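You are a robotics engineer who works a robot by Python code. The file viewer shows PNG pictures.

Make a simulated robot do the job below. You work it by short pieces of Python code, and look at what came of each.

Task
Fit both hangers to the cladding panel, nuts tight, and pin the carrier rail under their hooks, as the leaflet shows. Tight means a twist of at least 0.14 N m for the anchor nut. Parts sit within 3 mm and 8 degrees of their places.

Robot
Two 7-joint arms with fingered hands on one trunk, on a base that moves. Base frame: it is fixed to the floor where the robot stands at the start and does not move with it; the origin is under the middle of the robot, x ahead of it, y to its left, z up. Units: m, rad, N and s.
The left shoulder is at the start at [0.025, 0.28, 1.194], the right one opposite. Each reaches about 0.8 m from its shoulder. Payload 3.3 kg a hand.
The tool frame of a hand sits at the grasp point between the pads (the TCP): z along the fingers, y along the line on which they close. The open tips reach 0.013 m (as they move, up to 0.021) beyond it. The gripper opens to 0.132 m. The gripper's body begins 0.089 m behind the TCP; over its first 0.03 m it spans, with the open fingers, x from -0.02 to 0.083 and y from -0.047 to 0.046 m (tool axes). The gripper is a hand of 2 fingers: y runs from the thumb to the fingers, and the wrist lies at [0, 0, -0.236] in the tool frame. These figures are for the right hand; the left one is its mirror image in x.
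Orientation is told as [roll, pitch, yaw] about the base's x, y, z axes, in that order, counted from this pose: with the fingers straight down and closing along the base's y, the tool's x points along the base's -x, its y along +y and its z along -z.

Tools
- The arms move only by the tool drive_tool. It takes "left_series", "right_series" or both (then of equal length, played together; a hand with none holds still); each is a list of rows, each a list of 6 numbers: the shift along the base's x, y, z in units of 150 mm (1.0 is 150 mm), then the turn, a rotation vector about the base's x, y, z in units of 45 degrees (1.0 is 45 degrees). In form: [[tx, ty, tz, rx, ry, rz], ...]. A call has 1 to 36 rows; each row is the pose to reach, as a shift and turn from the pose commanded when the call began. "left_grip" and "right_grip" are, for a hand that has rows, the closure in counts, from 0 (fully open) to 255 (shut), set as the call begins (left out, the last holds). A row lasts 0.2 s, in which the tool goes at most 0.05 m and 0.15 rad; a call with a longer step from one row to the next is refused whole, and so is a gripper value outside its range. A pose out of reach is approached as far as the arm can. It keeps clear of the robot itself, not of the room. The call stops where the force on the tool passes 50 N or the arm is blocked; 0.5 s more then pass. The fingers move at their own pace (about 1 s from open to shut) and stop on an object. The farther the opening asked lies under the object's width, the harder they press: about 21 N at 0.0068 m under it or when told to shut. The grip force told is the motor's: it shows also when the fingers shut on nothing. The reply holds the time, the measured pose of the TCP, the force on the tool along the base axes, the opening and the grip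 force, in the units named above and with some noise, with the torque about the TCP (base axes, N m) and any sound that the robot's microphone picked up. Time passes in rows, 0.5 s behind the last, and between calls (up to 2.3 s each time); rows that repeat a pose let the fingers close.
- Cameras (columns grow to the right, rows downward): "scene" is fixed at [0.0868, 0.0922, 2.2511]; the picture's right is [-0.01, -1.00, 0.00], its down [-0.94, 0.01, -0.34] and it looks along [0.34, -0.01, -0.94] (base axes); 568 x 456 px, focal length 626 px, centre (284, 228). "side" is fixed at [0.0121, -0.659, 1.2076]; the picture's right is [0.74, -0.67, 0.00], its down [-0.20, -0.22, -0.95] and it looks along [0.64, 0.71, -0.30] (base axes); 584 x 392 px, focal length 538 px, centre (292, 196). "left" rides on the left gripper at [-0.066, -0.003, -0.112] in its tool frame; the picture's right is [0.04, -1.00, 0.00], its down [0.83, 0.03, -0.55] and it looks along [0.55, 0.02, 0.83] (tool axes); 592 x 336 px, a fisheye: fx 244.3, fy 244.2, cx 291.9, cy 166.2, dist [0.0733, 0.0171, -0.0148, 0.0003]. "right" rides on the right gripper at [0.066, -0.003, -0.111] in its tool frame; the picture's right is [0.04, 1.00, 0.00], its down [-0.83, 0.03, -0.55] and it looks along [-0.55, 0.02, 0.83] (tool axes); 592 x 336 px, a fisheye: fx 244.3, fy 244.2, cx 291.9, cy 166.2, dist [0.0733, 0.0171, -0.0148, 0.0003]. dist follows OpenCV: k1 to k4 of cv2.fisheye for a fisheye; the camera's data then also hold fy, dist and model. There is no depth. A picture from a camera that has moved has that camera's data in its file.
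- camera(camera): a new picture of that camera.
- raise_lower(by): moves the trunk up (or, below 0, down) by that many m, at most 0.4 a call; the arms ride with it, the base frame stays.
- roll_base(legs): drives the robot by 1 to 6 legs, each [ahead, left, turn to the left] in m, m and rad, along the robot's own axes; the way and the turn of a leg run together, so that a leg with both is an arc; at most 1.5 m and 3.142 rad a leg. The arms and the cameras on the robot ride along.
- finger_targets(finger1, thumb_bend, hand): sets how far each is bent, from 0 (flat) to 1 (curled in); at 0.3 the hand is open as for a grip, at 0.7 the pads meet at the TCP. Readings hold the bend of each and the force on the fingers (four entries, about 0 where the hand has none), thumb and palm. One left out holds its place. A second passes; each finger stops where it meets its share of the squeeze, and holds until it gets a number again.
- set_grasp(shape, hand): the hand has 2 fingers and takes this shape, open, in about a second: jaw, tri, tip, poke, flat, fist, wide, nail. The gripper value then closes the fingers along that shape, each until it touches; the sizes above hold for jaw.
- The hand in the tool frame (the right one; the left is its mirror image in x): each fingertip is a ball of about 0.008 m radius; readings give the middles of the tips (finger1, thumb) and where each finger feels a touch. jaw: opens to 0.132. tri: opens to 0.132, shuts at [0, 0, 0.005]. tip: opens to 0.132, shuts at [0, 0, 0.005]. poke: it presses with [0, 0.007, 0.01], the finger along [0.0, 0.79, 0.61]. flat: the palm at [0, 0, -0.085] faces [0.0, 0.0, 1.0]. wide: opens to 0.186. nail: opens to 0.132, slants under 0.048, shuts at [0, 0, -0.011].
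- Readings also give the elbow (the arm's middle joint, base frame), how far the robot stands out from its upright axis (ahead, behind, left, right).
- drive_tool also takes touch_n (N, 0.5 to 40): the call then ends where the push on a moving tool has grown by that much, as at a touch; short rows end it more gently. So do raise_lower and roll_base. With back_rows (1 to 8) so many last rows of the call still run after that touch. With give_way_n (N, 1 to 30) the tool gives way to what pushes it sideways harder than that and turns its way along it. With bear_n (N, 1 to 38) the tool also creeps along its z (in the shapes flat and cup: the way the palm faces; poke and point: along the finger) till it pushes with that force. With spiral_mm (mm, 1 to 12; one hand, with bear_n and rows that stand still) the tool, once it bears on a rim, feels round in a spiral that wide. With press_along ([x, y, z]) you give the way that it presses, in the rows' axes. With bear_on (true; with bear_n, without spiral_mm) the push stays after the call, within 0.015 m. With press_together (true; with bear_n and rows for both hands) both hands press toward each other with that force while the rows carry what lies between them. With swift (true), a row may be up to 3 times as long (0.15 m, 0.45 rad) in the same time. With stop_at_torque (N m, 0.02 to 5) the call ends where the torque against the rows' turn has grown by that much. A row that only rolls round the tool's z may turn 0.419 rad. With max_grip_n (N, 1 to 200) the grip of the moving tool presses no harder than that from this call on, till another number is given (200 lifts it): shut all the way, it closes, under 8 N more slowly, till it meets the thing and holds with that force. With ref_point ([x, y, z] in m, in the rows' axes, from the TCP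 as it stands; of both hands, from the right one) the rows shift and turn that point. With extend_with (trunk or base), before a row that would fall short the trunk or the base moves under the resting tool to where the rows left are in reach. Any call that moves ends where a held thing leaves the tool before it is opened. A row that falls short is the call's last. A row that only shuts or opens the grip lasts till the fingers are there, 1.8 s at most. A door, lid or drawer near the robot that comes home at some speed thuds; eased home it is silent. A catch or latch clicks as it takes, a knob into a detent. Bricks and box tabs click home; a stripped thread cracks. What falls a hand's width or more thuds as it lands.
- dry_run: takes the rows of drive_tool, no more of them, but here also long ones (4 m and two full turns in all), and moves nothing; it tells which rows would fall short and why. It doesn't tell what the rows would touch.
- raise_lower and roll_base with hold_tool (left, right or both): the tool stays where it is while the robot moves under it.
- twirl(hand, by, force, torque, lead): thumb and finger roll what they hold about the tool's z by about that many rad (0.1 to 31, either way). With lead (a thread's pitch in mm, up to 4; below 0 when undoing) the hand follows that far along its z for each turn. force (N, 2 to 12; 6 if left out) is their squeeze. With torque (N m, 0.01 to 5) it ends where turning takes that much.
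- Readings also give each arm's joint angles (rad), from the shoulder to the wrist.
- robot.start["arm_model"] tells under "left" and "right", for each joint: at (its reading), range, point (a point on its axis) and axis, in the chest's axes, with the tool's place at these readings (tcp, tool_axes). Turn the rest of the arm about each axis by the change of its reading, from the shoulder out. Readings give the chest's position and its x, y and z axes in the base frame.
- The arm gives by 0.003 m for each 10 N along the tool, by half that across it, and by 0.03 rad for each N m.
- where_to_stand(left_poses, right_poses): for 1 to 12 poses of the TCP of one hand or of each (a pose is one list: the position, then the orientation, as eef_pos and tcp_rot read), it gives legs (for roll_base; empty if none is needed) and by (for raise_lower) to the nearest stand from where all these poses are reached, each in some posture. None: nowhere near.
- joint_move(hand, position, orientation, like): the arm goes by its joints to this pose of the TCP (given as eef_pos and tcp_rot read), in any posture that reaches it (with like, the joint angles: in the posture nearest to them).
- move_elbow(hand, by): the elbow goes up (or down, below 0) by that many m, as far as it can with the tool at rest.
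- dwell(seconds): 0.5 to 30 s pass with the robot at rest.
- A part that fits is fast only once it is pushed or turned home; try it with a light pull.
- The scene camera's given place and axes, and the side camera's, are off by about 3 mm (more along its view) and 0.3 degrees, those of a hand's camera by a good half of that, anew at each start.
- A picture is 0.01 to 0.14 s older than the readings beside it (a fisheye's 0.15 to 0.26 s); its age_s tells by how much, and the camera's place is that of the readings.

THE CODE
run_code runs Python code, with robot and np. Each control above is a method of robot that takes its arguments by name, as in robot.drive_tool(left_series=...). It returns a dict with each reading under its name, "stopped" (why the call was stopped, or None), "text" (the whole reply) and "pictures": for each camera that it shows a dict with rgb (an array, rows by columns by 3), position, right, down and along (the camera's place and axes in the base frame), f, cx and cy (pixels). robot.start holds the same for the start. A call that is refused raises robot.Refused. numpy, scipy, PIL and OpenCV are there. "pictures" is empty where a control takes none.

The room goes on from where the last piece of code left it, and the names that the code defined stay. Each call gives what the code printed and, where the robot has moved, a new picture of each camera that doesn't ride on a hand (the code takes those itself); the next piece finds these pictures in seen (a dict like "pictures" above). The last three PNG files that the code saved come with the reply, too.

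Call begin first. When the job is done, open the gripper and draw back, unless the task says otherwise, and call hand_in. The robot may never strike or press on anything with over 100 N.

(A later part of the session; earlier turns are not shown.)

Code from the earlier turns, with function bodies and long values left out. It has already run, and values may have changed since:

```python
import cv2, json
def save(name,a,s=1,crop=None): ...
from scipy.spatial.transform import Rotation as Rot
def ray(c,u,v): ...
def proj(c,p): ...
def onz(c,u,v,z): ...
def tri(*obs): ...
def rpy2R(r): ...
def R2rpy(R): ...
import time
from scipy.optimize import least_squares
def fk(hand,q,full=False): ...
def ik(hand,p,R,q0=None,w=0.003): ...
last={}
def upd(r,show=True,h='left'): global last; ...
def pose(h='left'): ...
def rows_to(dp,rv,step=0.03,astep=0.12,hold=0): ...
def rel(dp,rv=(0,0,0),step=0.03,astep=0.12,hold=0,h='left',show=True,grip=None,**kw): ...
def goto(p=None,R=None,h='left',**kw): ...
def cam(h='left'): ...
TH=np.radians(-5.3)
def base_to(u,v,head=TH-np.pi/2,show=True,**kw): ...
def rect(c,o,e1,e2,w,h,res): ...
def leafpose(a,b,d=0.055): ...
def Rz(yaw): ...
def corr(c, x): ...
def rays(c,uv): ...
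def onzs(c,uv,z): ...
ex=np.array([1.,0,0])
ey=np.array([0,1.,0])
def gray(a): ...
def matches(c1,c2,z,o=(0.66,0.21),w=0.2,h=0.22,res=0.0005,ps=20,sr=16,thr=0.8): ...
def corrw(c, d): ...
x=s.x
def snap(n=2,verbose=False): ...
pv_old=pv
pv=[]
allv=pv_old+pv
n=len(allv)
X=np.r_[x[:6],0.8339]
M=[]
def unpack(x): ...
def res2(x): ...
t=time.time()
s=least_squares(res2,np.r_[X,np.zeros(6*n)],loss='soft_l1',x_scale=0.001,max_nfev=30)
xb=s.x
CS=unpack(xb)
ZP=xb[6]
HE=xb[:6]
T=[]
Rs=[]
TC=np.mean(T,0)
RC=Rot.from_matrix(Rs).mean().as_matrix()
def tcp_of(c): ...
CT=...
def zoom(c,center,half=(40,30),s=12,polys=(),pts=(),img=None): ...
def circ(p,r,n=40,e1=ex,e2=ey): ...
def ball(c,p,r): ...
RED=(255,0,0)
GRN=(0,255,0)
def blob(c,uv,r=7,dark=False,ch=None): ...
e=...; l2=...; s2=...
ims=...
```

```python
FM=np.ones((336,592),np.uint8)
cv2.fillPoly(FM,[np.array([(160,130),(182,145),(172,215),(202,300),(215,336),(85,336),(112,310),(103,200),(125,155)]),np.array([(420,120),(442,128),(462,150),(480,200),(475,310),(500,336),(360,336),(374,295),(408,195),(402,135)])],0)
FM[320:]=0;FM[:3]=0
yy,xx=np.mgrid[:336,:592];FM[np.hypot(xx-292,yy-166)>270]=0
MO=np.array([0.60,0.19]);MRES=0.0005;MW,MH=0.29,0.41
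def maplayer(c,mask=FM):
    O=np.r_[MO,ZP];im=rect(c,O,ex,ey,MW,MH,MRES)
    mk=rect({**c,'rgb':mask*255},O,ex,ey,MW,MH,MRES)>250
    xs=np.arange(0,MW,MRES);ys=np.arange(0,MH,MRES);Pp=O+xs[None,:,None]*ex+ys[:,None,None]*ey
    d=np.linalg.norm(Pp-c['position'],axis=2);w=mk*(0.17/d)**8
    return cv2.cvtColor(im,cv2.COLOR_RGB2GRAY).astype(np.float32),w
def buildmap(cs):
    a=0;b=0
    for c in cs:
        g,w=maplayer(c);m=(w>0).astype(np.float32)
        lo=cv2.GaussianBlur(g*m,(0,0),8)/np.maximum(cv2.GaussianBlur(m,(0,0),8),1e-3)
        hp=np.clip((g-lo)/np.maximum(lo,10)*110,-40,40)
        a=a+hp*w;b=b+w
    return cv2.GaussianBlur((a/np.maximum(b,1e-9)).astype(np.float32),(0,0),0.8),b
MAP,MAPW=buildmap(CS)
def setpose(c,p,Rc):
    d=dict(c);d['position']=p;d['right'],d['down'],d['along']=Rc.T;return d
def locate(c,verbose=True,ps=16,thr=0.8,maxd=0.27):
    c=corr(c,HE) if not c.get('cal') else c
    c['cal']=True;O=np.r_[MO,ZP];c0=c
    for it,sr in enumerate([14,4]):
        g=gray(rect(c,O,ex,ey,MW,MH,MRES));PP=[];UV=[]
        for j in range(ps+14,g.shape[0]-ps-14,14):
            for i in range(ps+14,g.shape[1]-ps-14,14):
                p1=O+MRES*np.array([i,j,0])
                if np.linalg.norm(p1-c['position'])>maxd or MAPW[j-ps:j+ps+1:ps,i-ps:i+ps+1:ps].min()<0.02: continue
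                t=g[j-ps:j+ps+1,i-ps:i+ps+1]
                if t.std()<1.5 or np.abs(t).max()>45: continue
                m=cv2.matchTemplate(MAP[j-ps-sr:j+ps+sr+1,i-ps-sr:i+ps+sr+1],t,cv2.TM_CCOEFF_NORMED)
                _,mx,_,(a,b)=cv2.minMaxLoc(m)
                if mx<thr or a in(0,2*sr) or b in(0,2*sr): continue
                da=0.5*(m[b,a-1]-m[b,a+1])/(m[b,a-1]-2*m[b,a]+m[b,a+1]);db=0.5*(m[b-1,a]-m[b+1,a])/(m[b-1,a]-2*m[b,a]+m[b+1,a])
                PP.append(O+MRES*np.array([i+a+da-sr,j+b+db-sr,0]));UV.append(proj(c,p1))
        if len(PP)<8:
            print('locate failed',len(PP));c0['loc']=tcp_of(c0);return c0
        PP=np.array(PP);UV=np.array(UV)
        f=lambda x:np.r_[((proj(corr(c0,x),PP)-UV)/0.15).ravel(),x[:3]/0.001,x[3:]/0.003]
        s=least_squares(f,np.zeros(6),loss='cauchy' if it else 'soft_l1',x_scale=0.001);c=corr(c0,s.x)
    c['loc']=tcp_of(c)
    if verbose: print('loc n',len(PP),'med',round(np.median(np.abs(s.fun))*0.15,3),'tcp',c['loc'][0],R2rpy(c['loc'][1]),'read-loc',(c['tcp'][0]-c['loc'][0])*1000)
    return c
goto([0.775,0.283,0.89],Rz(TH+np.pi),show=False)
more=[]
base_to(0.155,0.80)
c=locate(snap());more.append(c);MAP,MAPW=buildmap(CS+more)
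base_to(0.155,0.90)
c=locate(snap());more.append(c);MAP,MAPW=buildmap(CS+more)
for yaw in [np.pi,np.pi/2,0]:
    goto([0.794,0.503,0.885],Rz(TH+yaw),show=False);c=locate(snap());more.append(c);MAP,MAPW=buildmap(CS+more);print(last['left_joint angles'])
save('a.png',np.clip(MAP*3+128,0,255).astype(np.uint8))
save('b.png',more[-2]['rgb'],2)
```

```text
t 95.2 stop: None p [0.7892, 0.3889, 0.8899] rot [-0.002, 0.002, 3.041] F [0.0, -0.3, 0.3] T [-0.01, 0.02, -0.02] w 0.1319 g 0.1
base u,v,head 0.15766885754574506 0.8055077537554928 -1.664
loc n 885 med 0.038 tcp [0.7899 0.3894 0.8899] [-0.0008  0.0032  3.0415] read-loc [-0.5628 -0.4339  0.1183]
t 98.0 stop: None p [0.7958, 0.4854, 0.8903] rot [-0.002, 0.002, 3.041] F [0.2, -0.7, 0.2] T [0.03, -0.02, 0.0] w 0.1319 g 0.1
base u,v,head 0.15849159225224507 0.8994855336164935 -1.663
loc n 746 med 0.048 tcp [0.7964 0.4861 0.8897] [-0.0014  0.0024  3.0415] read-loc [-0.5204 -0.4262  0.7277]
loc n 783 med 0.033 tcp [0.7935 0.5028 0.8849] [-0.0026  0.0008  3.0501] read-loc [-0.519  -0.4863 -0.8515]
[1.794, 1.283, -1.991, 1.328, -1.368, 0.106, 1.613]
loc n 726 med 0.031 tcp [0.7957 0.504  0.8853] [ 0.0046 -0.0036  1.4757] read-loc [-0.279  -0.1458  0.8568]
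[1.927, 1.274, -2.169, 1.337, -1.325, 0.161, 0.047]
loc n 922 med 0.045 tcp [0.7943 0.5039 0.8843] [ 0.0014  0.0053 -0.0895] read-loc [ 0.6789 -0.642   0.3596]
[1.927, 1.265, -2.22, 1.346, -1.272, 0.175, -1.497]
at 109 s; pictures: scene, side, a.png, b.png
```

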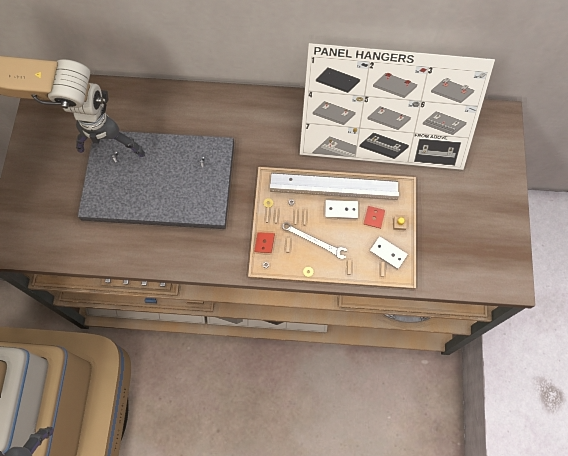

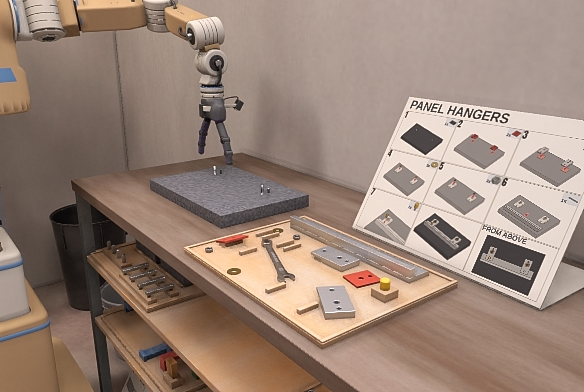

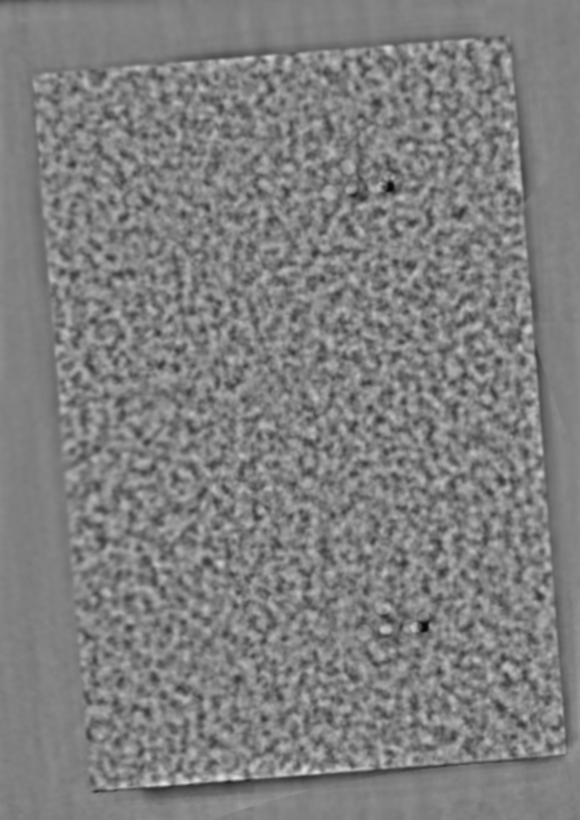

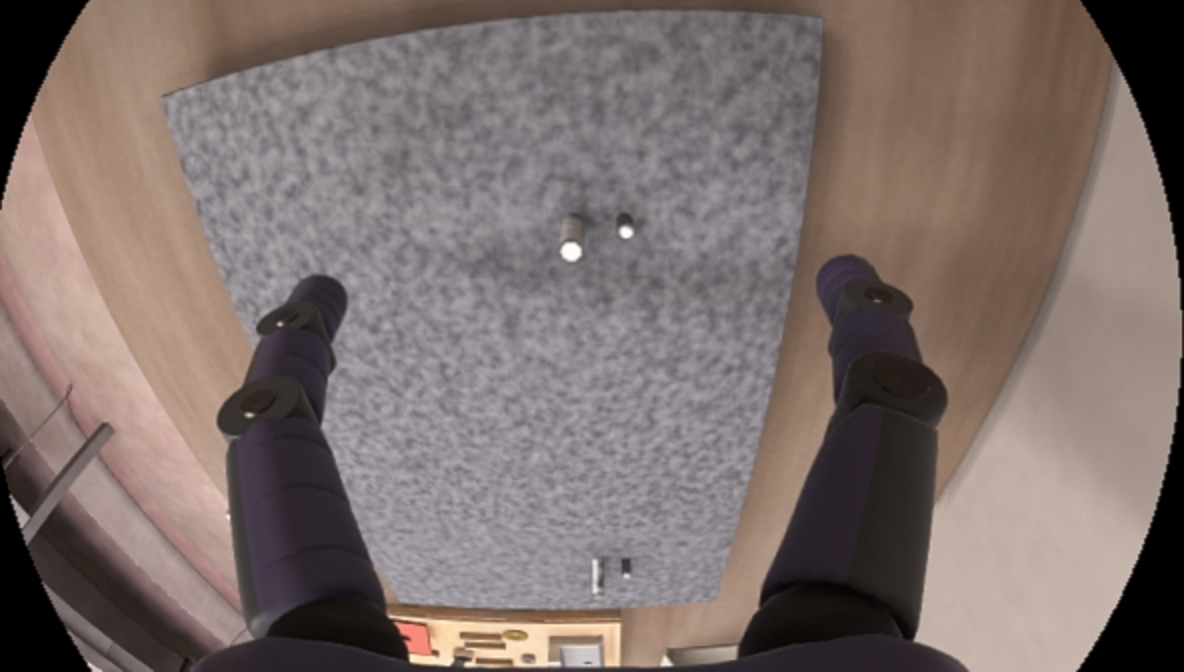

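```python
d=(l2-s2)[:2];print(np.linalg.norm(d),np.degrees(np.arctan2(d[1],d[0])))
s1=onz(more[-2],571/2-.25,250/2-.25,s2[2]);l1=onz(more[-2],626/2-.25,232/2-.25,l2[2])
for k in range(2):
    s1,e=tri(*[(c,*blob(c,proj(c,s1),8)[0]) for c in more[-2:]]);print(s1,e)
    l1,e=tri(*[(c,*blob(c,proj(c,l1),6)[0]) for c in more[-2:]]);print(l1,e)
d=(s1-s2)[:2];print(np.linalg.norm(d),np.degrees(np.arctan2(-d[0],d[1])),np.linalg.norm((l1-s1)[:2]))
PA=np.arctan2(-d[0],d[1]);PU=np.array([np.cos(PA),np.sin(PA),0]);PV=np.array([-np.sin(PA),np.cos(PA),0])
# two more views of the near half for the rail
for p,v in [([0.74,0.47,0.90],0.9),([0.74,0.38,0.90],0.8),([0.73,0.29,0.90],0.7)]:
    base_to(0.155,v,show=False);goto(p,Rz(TH),show=False);more.append(locate(snap()));MAP,MAPW=buildmap(CS+more)
import pickle;pickle.dump(dict(MAP=MAP,MAPW=MAPW,s1=s1,s2=s2,l1=l1,l2=l2,HE=HE,TC=TC,RC=RC,ZP=ZP),open('cal.pkl','wb'))
upd(robot.set_grasp(shape='nail',hand='left'));print(last['text'])
base_to(0.155,0.42)
goto([0.64,-0.03,0.90],Rz(TH+np.pi/2))
def csnap(n=2):
    c=corr(snap(n),HE);c['cal']=True;return c
c=csnap();tv=[c];save('a.png',c['rgb'],2)
```

```text
0.017946497504590677 -5.0341266401924125
[0.7933 0.5042 0.8588] [0.0, 0.0]
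[0.8112 0.5028 0.8451] [0.0001, 0.0001]
[0.7933 0.5042 0.8588] [0.0, 0.0]
[0.8112 0.5028 0.8451] [0.0001, 0.0001]
0.22080186634198504 -4.560621764393614 0.01793393630124875
loc n 937 med 0.049 tcp [0.7425 0.4703 0.8995] [ 0.0038 -0.0044 -0.0895] read-loc [0.1426 0.1265 0.3105]
loc n 1076 med 0.032 tcp [0.7397 0.3822 0.9   ] [ 0.0042 -0.005  -0.0897] read-loc [ 0.2288 -0.6976  0.2955]
loc n 889 med 0.024 tcp [0.7298 0.2915 0.9005] [-0.0011 -0.0059 -0.0893] read-loc [ 0.535   0.4867 -1.7362]
t 120.4 stop: None p [0.7303, 0.292, 0.8988] rot [-0.001, -0.005, -0.088] F [0.3, 0.0, 0.6] T [0.02, -0.03, -0.01] w 0.1319 g 0.1
clock: 120.4
left_eef_pos: [0.7303, 0.292, 0.8988]
left_tcp_rot: [-0.001, -0.005, -0.088]
left_wrist_force: [0.3, 0.0, 0.6]
left_ft_torque: [0.02, -0.03, -0.01]
left_width: 0.1319
left_grasp_force: 0.1
left_shape: nail
left_bend: [0.3, 0.3]
left_finger forces: [0.0, 0.0, 0.1, 0.0, 0.1, 0.0]
left_fingertips: [[-0.0002, 0.0742, 0.0055], [-0.0001, -0.0752, 0.0049]]
left_joint angles: [1.929, 1.201, -2.149, 1.475, -1.319, 0.14, -1.314]
left_elbow: [0.7468, 0.4922, 1.2542]
right_eef_pos: [0.0449, 0.3185, 1.093]
right_tcp_rot: [-0.003, 0.002, -1.659]
right_wrist_force: [0.0, 0.5, -0.2]
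right_ft_torque: [0.02, 0.0, 0.02]
right_width: 0.1318
right_grasp_force: 0.1
right_shape: jaw
right_bend: [0.3, 0.3]
right_finger forces: [0.0, 0.1, 0.0, 0.1, 0.0, 0.0]
right_fingertips: [[0.0003, 0.0747, 0.0055], [0.0, -0.0744, 0.0055]]
right_joint angles: [2.234, 0.232, -1.838, 1.628, -1.433, 0.618, 1.354]
right_elbow: [-0.1203, 0.4582, 1.3947]
trunk travel left (down, up): [-0.507, 0.254]
robot x, y, heading: [0.2229, 0.6824, -1.658]
stands out: [0.435, 0.305, 0.632, 0.38]
chest position: [0.2256, 0.6804, 1.226]
chest axes: [[-0.0883, -0.9959, -0.0216], [0.9961, -0.0883, -0.0018], [-0.0001, -0.0217, 0.9998]]
t 123.0 stop: None p [0.6989, 0.0053, 0.8996] rot [0.001, -0.002, -0.091] F [-0.3, 0.1, 0.2] T [0.0, 0.01, 0.02] w 0.1319 g 0.0
base u,v,head 0.15358227778431643 0.42409963917761245 -1.661
t 126.2 stop: None p [0.6388, -0.0285, 0.9007] rot [0.0, -0.005, 1.48] F [0.2, -0.2, -0.1] T [0.03, -0.02, 0.05] w 0.1319 g 0.0
    ["left joints allow a turn about the tool's z of: [3.491, -2.618]"]
at 127 s; pictures: scene, side, a.png
```

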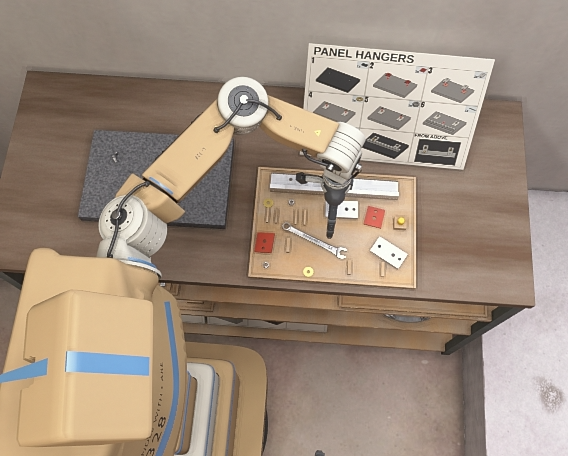

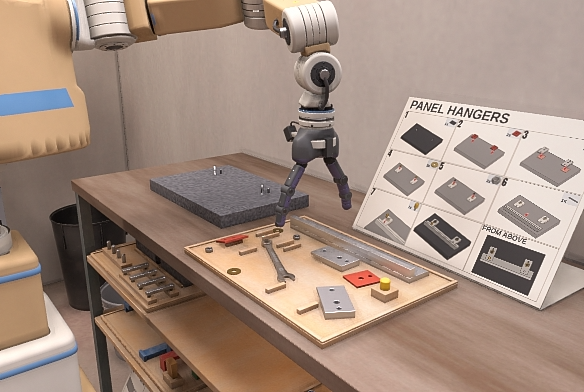

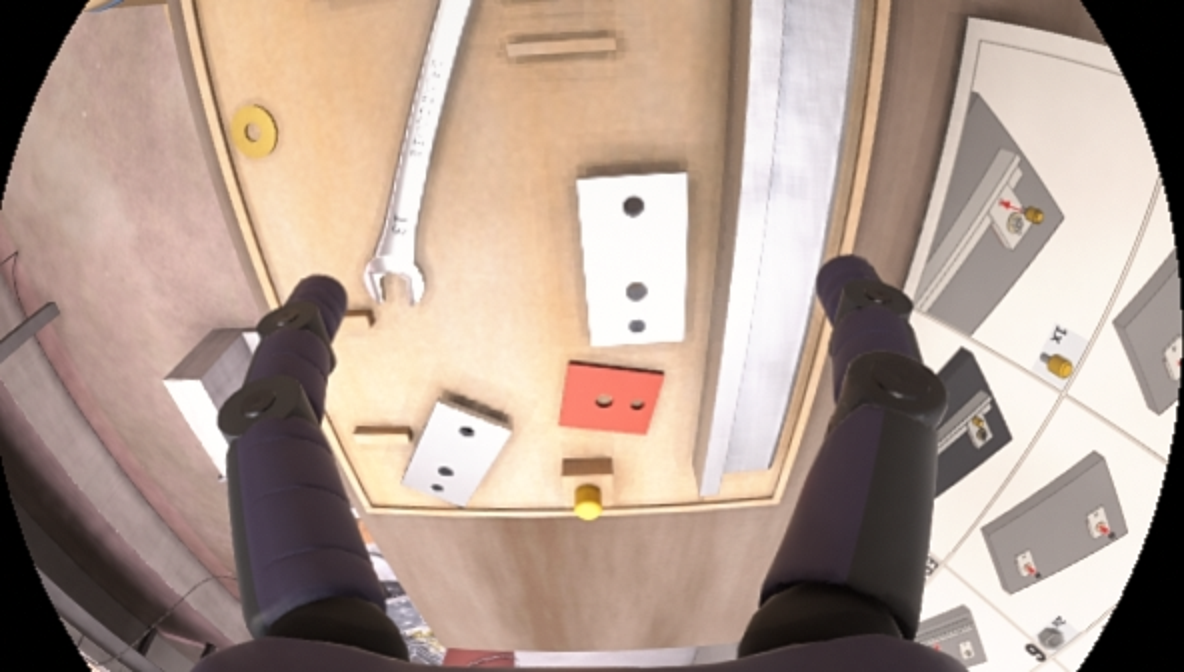

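```python
base_to(0.155,0.32,show=False)
goto([0.645,-0.137,0.875],Rz(np.radians(90)),show=False);tv.append(csnap())
goto([0.645,-0.137,0.875],Rz(np.radians(166)),show=False);tv.append(csnap())
goto([0.645,-0.137,0.875],Rz(np.radians(80)),show=False)
goto([0.645,-0.137,0.875],Rz(np.radians(-14)));tv.append(csnap())
def topview(c,ctr,z,half=(0.06,0.06),res=0.0002):
    # x up, y left
    o=np.array([ctr[0]+half[0],ctr[1]+half[1],z]);im=rect(c,o,-ey,-ex,2*half[1],2*half[0],res).copy()
    for x in np.arange(np.ceil((ctr[0]-half[0])*100),(ctr[0]+half[0])*100):
        j=int(round((o[0]-x/100)/res));cv2.line(im,(0,j),(8,j),(0,0,255),1);cv2.putText(im,'%d'%x,(10,j+4),0,0.4,(0,0,255),1)
    for y in np.arange(np.ceil((ctr[1]-half[1])*100),(ctr[1]+half[1])*100):
        i=int(round((o[1]-y/100)/res));cv2.line(im,(i,0),(i,8),(0,0,255),1);cv2.putText(im,'%d'%y,(i-10,20),0,0.4,(0,0,255),1)
    return im
save('a.png',tv[-2]['rgb'],2);save('b.png',tv[-1]['rgb'],2)
save('c.png',np.hstack([topview(c,(0.645,-0.137),0.812,(0.06,0.07),0.00025) for c in tv[-3:]]))
```

```text
t 141.3 stop: None p [0.6451, -0.1379, 0.8729] rot [0.002, 0.005, -0.242] F [-0.1, 0.6, 0.5] T [0.0, 0.03, -0.01] w 0.1319 g 0.1
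    ["left joints allow a turn about the tool's z of: [1.745, -4.363]"]
at 142 s; pictures: scene, side, a.png, b.png, c.png
```

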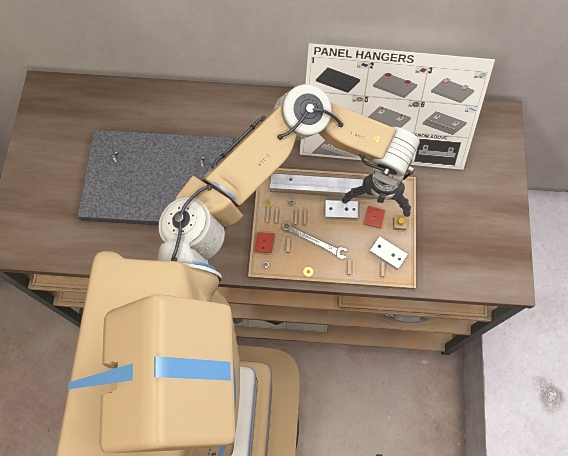

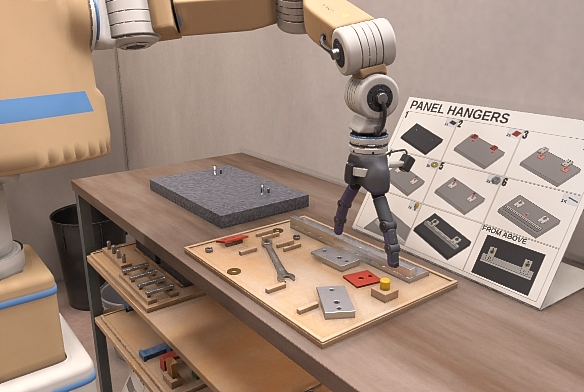

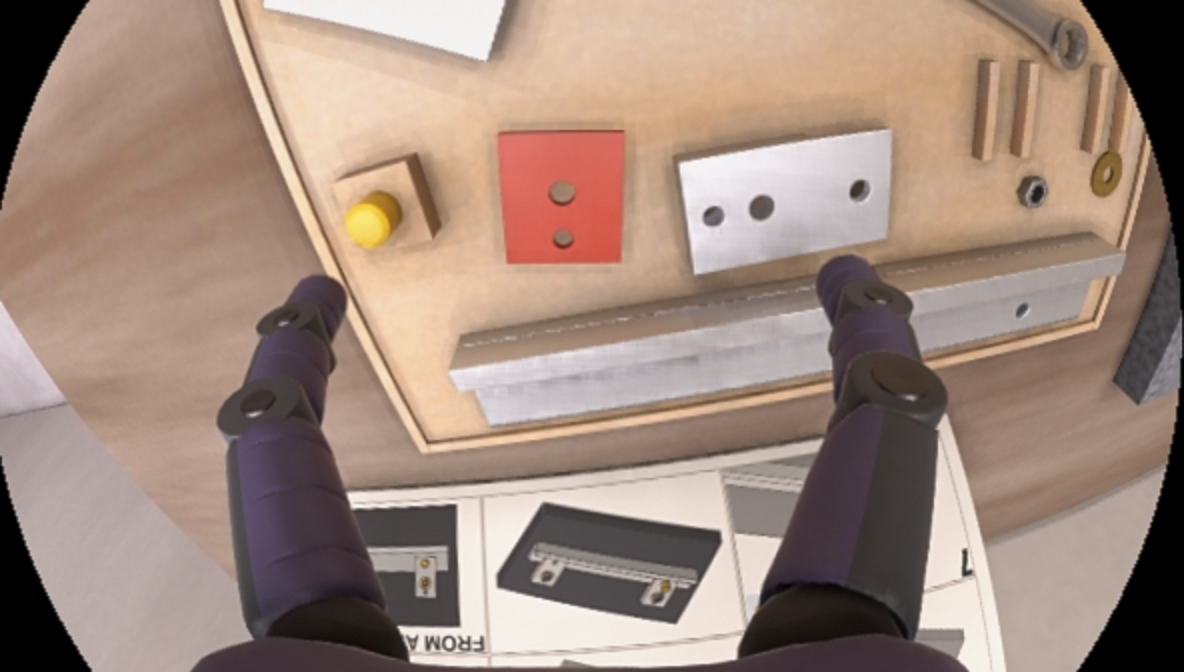

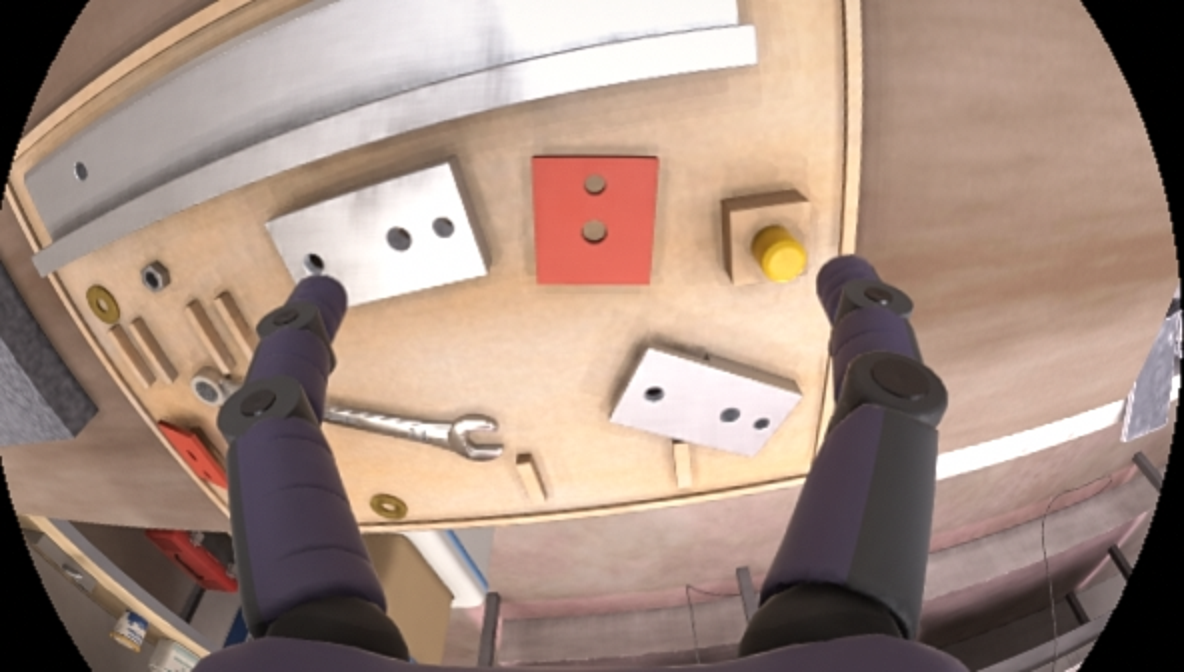

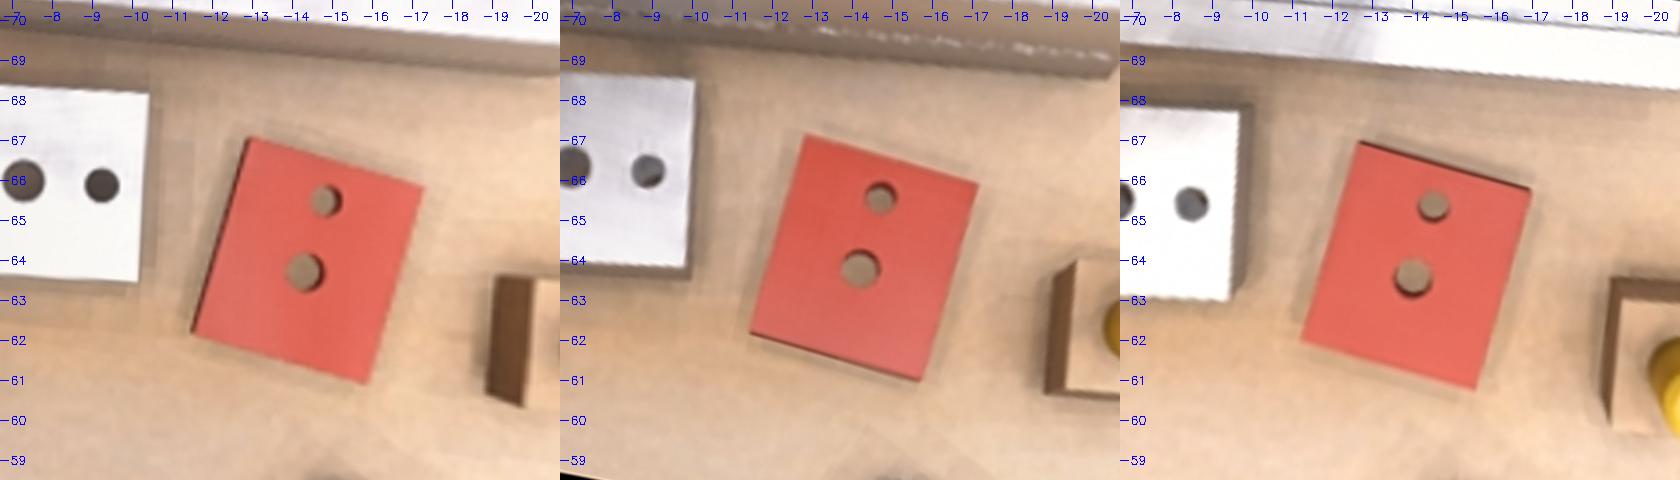

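```python
from scipy.ndimage import map_coordinates, gaussian_filter1d
def seg(a,b,n=14,m=0.08):
    a=np.array(a,float);b=np.array(b,float);t=np.linspace(m,1-m,n)[:,None]
    return a+(b-a)*t,np.tile((b-a)/np.linalg.norm(b-a),(n,1))
def ring(p,r,n=20):
    a=np.linspace(0,2*np.pi,n,endpoint=False);z=0*a
    return np.array(p)+r*np.c_[np.cos(a),np.sin(a),z],np.c_[-np.sin(a),np.cos(a),z]
def cat(*L): return np.vstack([l[0] for l in L]),np.vstack([l[1] for l in L])
def rectm(x0,x1,w,n=14): return cat(seg((x0,-w/2,0),(x1,-w/2,0),n),seg((x1,-w/2,0),(x1,w/2,0),n),seg((x1,w/2,0),(x0,w/2,0),n),seg((x0,w/2,0),(x0,-w/2,0),n))
def xf(m,p,R): return m[0]@R.T+p,m[1]@R.T
def edges(c,Pw,Tw,sr,chan=None,minm=4,mask=None):
    uv=proj(c,Pw);t=proj(c,Pw+Tw*1e-4)-uv;t/=np.linalg.norm(t,axis=1)[:,None];nn=np.c_[t[:,1],-t[:,0]]
    ss=np.arange(-sr-1,sr+1.01,0.25);q=uv[:,None]+ss[None,:,None]*nn[:,None]
    img=c['rgb'].astype(float) if chan is None else chan(c['rgb'].astype(float))[...,None]
    pr=np.stack([np.mean([map_coordinates(img[...,k],[(q+o*t[:,None])[...,1],(q+o*t[:,None])[...,0]],order=1,mode='nearest') for o in(-0.7,0,0.7)],0) for k in range(img.shape[2])],-1)
    g=np.linalg.norm(gaussian_filter1d(pr,2.4,axis=1,order=1),axis=2)*4
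    gw=g*np.exp(-0.5*(ss/(sr*1.0))**2);gw[:,:4]=0;gw[:,-4:]=0
    ismax=np.zeros_like(g,bool);ismax[:,1:-1]=(g[:,1:-1]>=g[:,:-2])&(g[:,1:-1]>=g[:,2:])
    k=np.argmax(gw*ismax,1);k=np.clip(k,1,len(ss)-2);i=np.arange(len(k))
    den=g[i,k-1]-2*g[i,k]+g[i,k+1];off=ss[k]+0.25*np.clip(0.5*(g[i,k-1]-g[i,k+1])/np.minimum(den,-1e-9),-1,1)
    ok=(g[i,k]>minm)&ismax[i,k]&(uv[:,0]>3)&(uv[:,0]<588)&(uv[:,1]>3)&(uv[:,1]<332)
    if mask is not None: ok&=mask[np.clip(uv[:,1].astype(int),0,335),np.clip(uv[:,0].astype(int),0,591)]>0
    return uv+nn*off[:,None],nn,ok
def efit(cams,model,x0,sig=None,srs=(5,3,2,1.5),chan=None,mask=None,verbose=True):
    x0=np.array(x0,float);x=x0.copy();sig=np.full(len(x),1.) if sig is None else np.array(sig,float)
    for sr in srs:
        Pw,Tw=model(x);E=[edges(c,Pw,Tw,sr,chan,mask=mask) for c in cams]
        def f(x):
            Pw,_=model(x)
            return np.concatenate([(((proj(c,Pw)-e)*nn).sum(1)*ok)/0.3 for c,(e,nn,ok) in zip(cams,E)]+[(x-x0)/sig])
        s=least_squares(f,x,loss='soft_l1' if sr>2 else 'cauchy',x_scale=0.001);x=s.x
    if verbose:
        okall=np.concatenate([e[2] for e in E]);rr=np.abs(s.fun[:len(okall)][okall])*0.3
        print('fit n',okall.sum(),'/',len(okall),'med px',np.median(rr).round(2),'inl',(rr<0.6).mean().round(2),x)
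    return x
def showfit(c,Pw,half=None,s=8,extra=()):
    uv=proj(c,Pw);ctr=(uv.max(0)+uv.min(0))/2
    if half is None: half=tuple(((uv.max(0)-uv.min(0))/2+12).astype(int))
    o=zoom(c,ctr,half,s,polys=extra);u0=int(round(ctr[0]-half[0]));v0=int(round(ctr[1]-half[1]))
    for q in (uv-[u0,v0]+0.5)*s-0.5: cv2.circle(o,tuple(int(t) for t in np.round(q*16)),24,GRN,-1,cv2.LINE_AA,4)
    return o
def RZ(a): return Rot.from_euler('z',a).as_matrix()
def padm(d): return cat(rectm(-d[0],d[1],d[2]),ring((0,0,0),d[3]),ring((0.018,0,0),d[4]))
for c in tv[-2:]:
    xx_=efit([c],lambda x:xf(padm(x[4:]),x[:3],RZ(x[3])),[0.637,-0.141,0.8135,np.radians(-15.5),0.022,0.028,0.044,0.0047,0.0039],sig=[1,1,1e-5,1,1,1,1,1,1])
xp=efit(tv[-3:],lambda x:xf(padm(x[4:]),x[:3],RZ(x[3])),xx_)
def hangm(d): return cat(rectm(-d[0],d[1],d[2],18),ring((0,0,0),d[3]),ring((0.018,0,0),d[4]),ring((-d[5],0,0),d[6]))
print(tri((tv[-2],761.5/2-.25,207/2-.25),(tv[-1],399/2-.25,238/2-.25)),tri((tv[-2],713/2-.25,215/2-.25),(tv[-1],443/2-.25,227/2-.25)),tri((tv[-2],860/2-.25,189.5/2-.25),(tv[-1],314/2-.25,263/2-.25)))
save('a.png',np.hstack([showfit(c,xf(padm(xp[4:]),xp[:3],RZ(xp[3]))[0],(45,45),7) for c in tv[-2:]]))
for g in [150,165,175]:
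    r=rel([0,0,0],grip=g,hold=3);print(g,r['left_fingertips'],r['left_bend'])
    if g==165: c=csnap();save('b.png',c['rgb'],2);save('c.png',cam('side')['rgb'],6,(330,170,440,310))
```

```text
fit n 96 / 96 med px 0.08 inl 0.99 [ 0.6378 -0.142   0.8135 -0.2818  0.0237  0.0282  0.0451  0.0049  0.004 ]
fit n 96 / 96 med px 0.09 inl 0.97 [ 0.6362 -0.1403  0.8135 -0.28    0.0227  0.0296  0.0454  0.005   0.004 ]
fit n 288 / 288 med px 0.32 inl 0.66 [ 0.637  -0.141   0.8162 -0.281   0.0221  0.0289  0.0455  0.0045  0.0037]
(array([ 0.6585, -0.0722,  0.8235]), [0.0006, 0.0006]) (array([ 0.6572, -0.0903,  0.8234]), [0.0007, 0.0007]) (array([ 0.6605, -0.0327,  0.8235]), [0.0005, 0.0005])
t 144.8 stop: None p [0.645, -0.1381, 0.8731] rot [0.001, 0.005, -0.237] F [-0.2, 0.4, -0.3] T [0.01, 0.0, 0.0] w 0.0543 g 0.1
    ["left joints allow a turn about the tool's z of: [1.745, -4.363]"]
150 [[0.0001, 0.0345, -0.0058], [0.0002, -0.0359, -0.0064]] [0.56, 0.4]
t 146.2 stop: None p [0.645, -0.1381, 0.8731] rot [0.001, 0.005, -0.237] F [-0.1, -1.2, 0.3] T [0.02, 0.02, 0.0] w 0.0477 g 0.0
    ["left joints allow a turn about the tool's z of: [1.745, -4.363]"]
165 [[-0.0005, 0.0307, -0.0109], [-0.0004, -0.0316, -0.0107]] [0.6, 0.4]
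t 148.4 stop: None p [0.645, -0.1381, 0.8731] rot [0.001, 0.005, -0.237] F [-0.1, 0.2, -0.2] T [0.01, 0.0, -0.01] w 0.0396 g 0.0
    ["left joints allow a turn about the tool's z of: [1.745, -4.363]"]
175 [[0.0001, 0.0279, -0.0112], [-0.0006, -0.0292, -0.0104]] [0.62, 0.44]
at 148 s; pictures: scene, side, a.png, b.png, c.png
```

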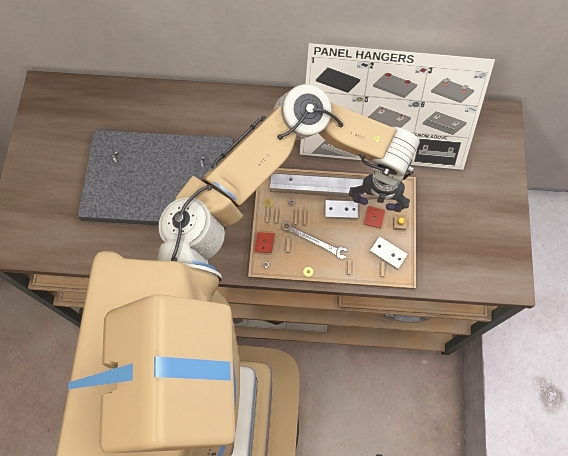

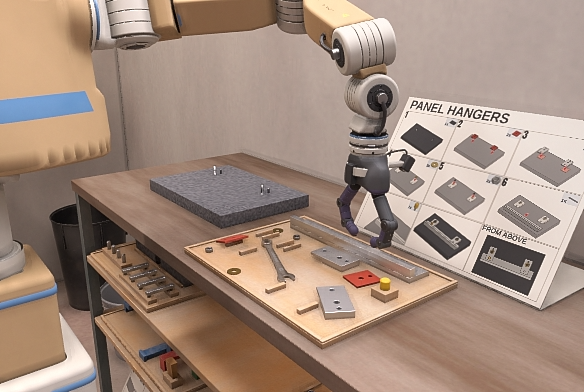

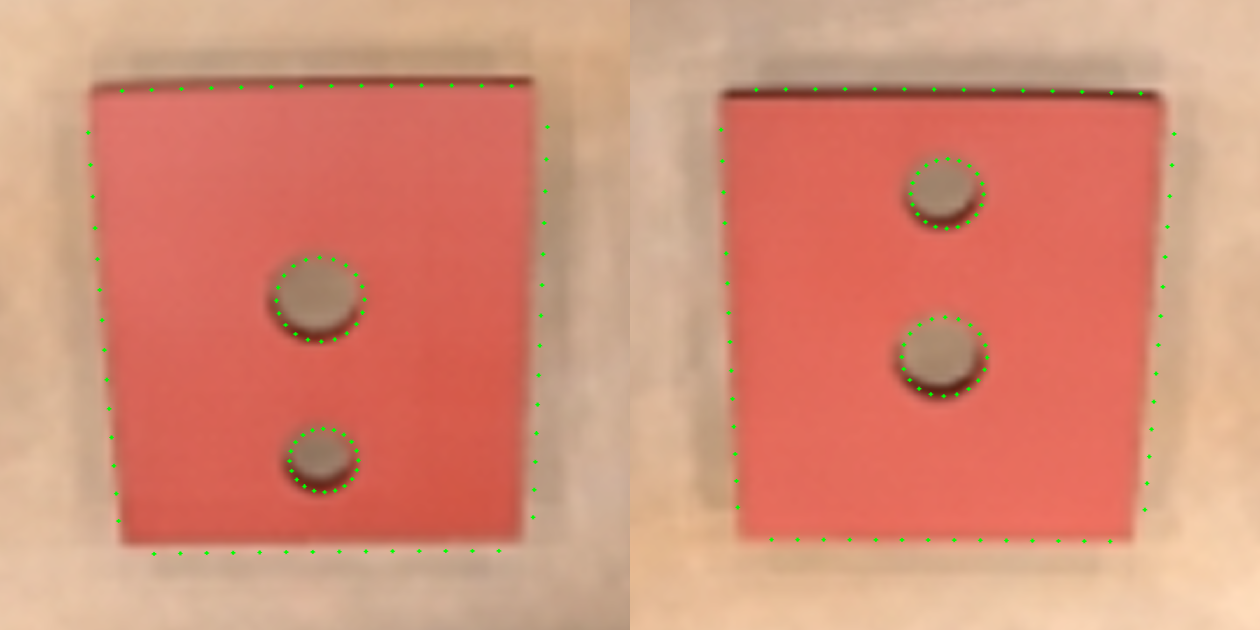

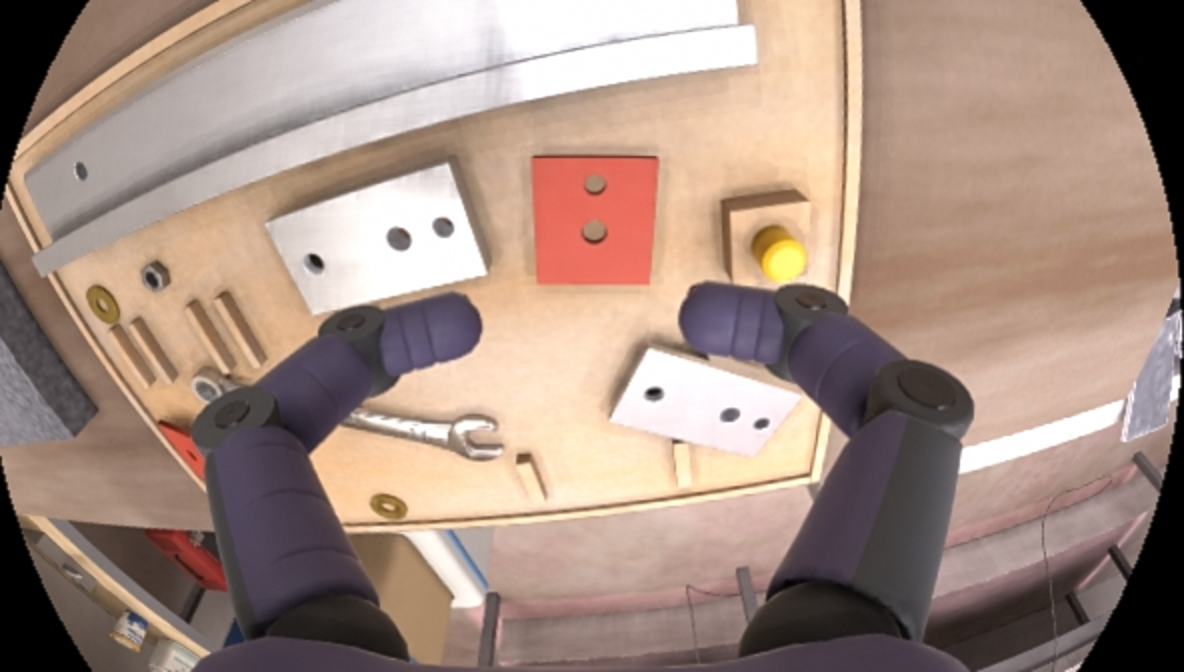

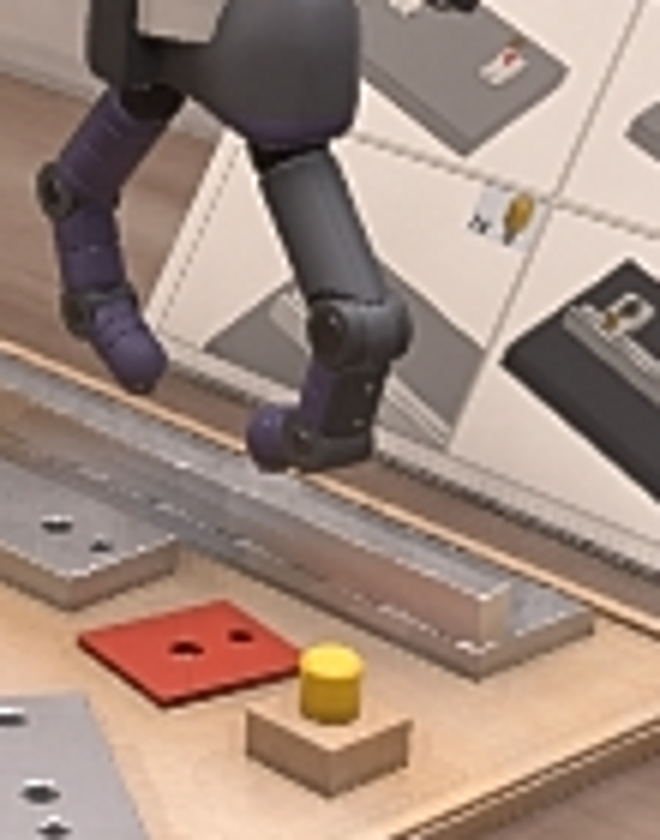

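```python
def onx(c,u,v,x):
    o,d=ray(c,u,v);return o+d*(x-o[0])/d[0]
for uv in [(352,322),(808,300),(232,412),(925,386)]:
    print(uv,onx(CT,uv[0]/2-.25,uv[1]/2-.25,-0.009))
tips=np.array([[-0.0005, 0.0307, -0.0109], [-0.0004, -0.0316, -0.0107]])
save('a.png',np.hstack([zoom(c,proj(CT,t)+[o,0],(36,26),11,polys=[(ball(CT,t,0.008),GRN)]) for t,o in zip(tips,[-15,15])]))
```

```text
(352, 322) [-0.009   0.0496 -0.0253]
(808, 300) [-0.009  -0.052  -0.0228]
(232, 412) [-0.009   0.0632 -0.0554]
(925, 386) [-0.009  -0.0634 -0.0539]
at 148 s; pictures: a.png
```

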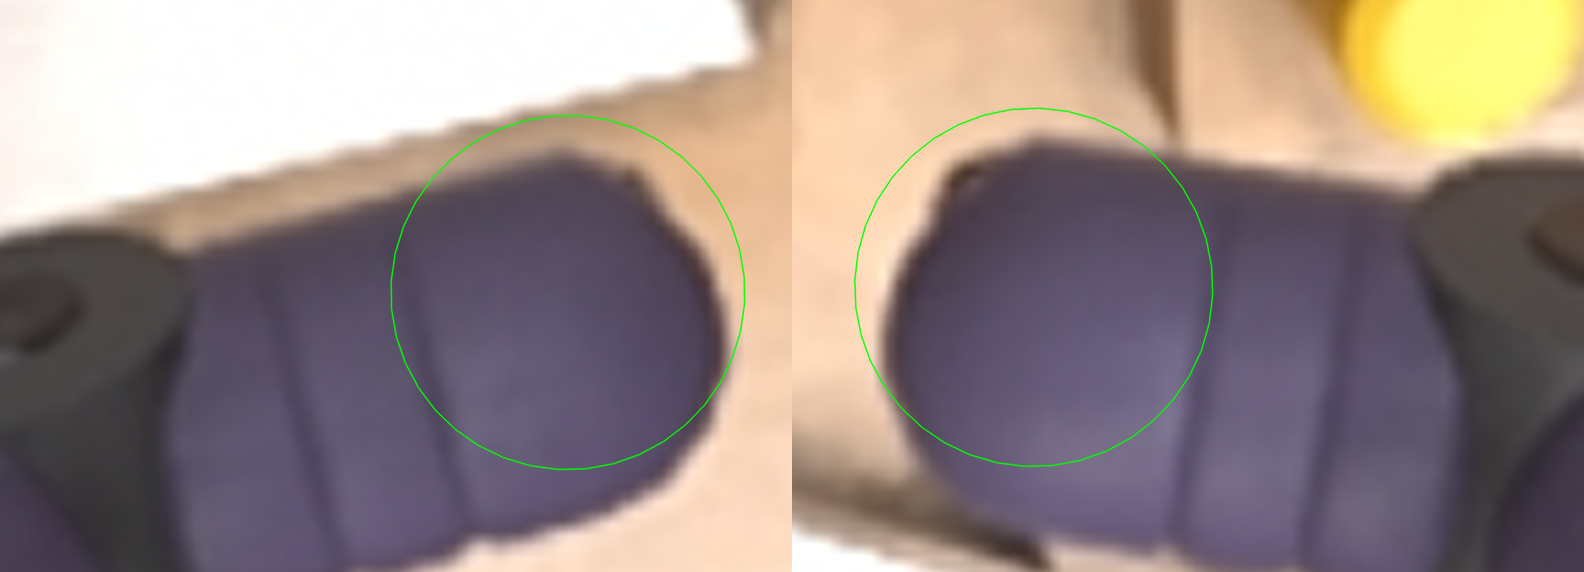

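```python
DZ=0.0036
HE=HE.copy();HE[:3]+=RC.T@np.array([0,0,DZ]);TC=TC+[0,0,DZ];CT['position']=TC
ZP-=DZ
for a in (s1,s2,l1,l2): a[2]-=DZ
for cc in CS+more+tv: cc['position']=cc['position']-[0,0,DZ]
save('a.png',np.hstack([zoom(c,proj(CT,t)+[o,0],(36,26),8,polys=[(ball(CT,t,0.008),GRN)]) for t,o in zip(tips,[-15,15])]))
upd(robot.set_grasp(shape='tip',hand='left'))
r=rel([0,0,0],grip=250,hold=2);print(r['left_fingertips'])
padc=np.array([0.637,-0.141,0.811])
pa=-0.281;pd=np.array([np.cos(pa),np.sin(pa),0])
goto(padc+pd*0.004+[0,0,0.013+0.012],Rz(pa))
c=csnap();save('b.png',c['rgb'],2)
```

```text
t 149.3 stop: None p [0.645, -0.1381, 0.8731] rot [0.001, 0.005, -0.237] F [0.3, -0.5, 0.2] T [-0.03, -0.01, 0.01] w 0.1256 g 0.0
t 155.3 stop: None p [0.645, -0.1381, 0.8731] rot [0.001, 0.005, -0.237] F [-0.1, -0.4, 0.0] T [0.0, 0.01, -0.03] w 0.0261 g 0.0
    ["left joints allow a turn about the tool's z of: [1.745, -4.363]"]
[[0.0004, 0.0088, 0.005], [-0.0005, -0.0339, 0.0051]]
t 156.2 stop: None p [0.6398, -0.1419, 0.837] rot [0.001, -0.001, -0.284] F [1.6, -0.2, -0.8] T [-0.03, 0.0, 0.01] w 0.0115 g 0.0
    ["left joints allow a turn about the tool's z of: [1.745, -4.538]"]
at 157 s; pictures: scene, side, a.png, b.png
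```

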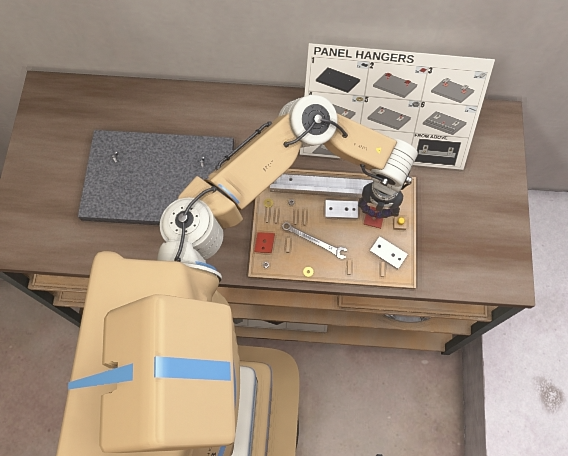

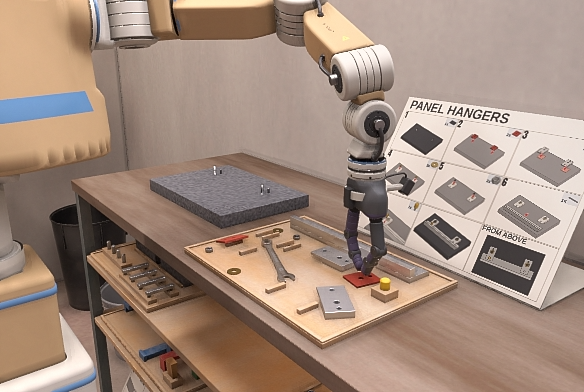

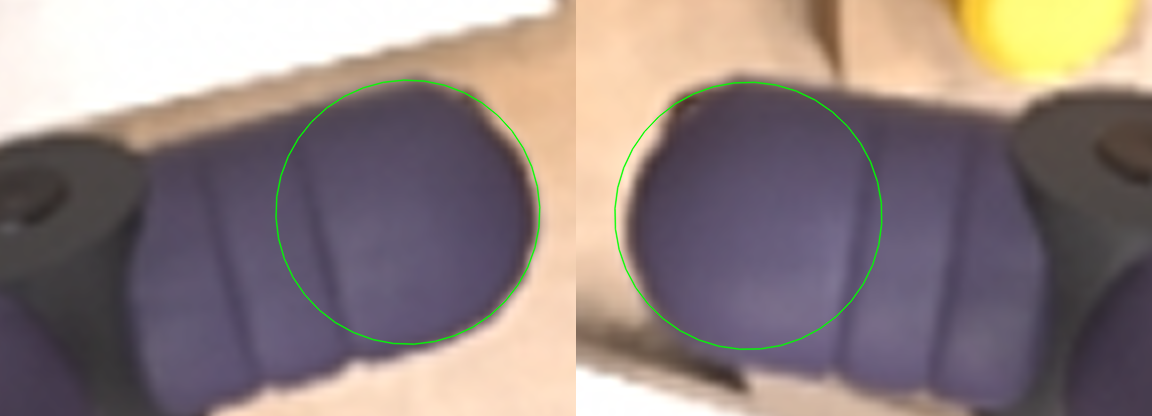

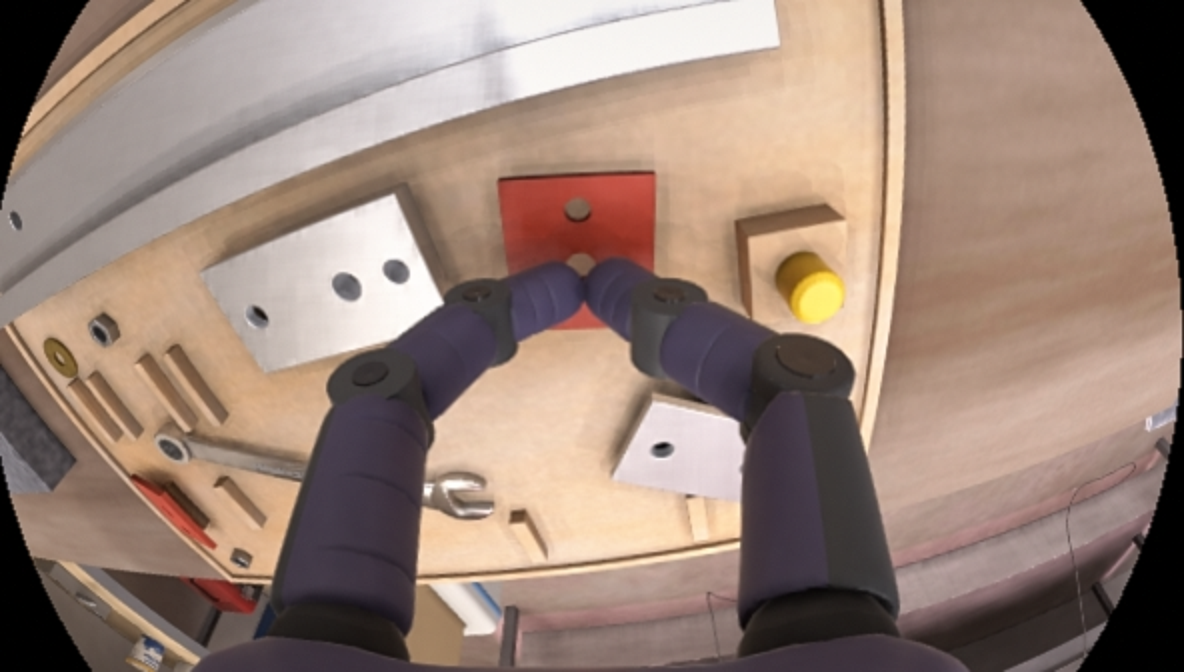

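```python
def P2(c,u,v,z): return onz(c,u/2-.25,v/2-.25,z)
cA,cB=tv[-2],tv[-1]
xh1=efit([cA],lambda x:xf(hangm(x[4:]),x[:3],RZ(x[3])),[0.6595,-0.073,0.820,np.radians(-94),0.055,0.029,0.045,0.0048,0.0039,0.04,0.004],sig=[1,1,1e-5]+[1]*8)
xh1b=efit([cB],lambda x:xf(hangm(x[4:]),x[:3],RZ(x[3])),[0.6575,-0.0715,0.820,np.radians(-94),0.055,0.029,0.045,0.0048,0.0039,0.04,0.004],sig=[1,1,1e-5]+[1]*8)
for uv in [(650,348),(803,395),(754,455),(611,421),(730,414),(762,423)]: print(uv,P2(cB,*uv,0.820))
print(P2(cA,488,58,0.820))
for uv in [(478,416),(503,440),(330,410),(400,420)]: print('wrench',uv,P2(cB,*uv,0.812))
save('a.png',topview(cB,(0.60,-0.10),0.820,(0.09,0.12),0.00025))
save('b.png',showfit(cA,xf(hangm(xh1[4:]),xh1[:3],RZ(xh1[3]))[0]))
```

```text
fit n 132 / 132 med px 0.06 inl 1.0 [ 0.6583 -0.073   0.82   -1.6247  0.0525  0.0279  0.0439  0.0048  0.0039  0.0395  0.0042]
fit n 124 / 132 med px 0.07 inl 0.96 [ 0.6584 -0.0714  0.82   -1.6257  0.0527  0.0281  0.044   0.0048  0.0039  0.0395  0.0041]
(650, 348) [ 0.5846 -0.1501  0.82  ]
(803, 395) [ 0.5376 -0.215   0.82  ]
(754, 455) [ 0.503  -0.1892  0.82  ]
(611, 421) [ 0.5487 -0.1246  0.82  ]
(730, 414) [ 0.5366 -0.1792  0.82  ]
(762, 423) [ 0.5254 -0.1943  0.82  ]
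[ 0.5845 -0.1493  0.82  ]
wrench (478, 416) [ 0.5613 -0.0617  0.812 ]
wrench (503, 440) [ 0.5424 -0.0674  0.812 ]
wrench (330, 410) [0.5837 0.0142 0.812 ]
wrench (400, 420) [ 0.5684 -0.0209  0.812 ]
at 157 s; pictures: a.png, b.png
```

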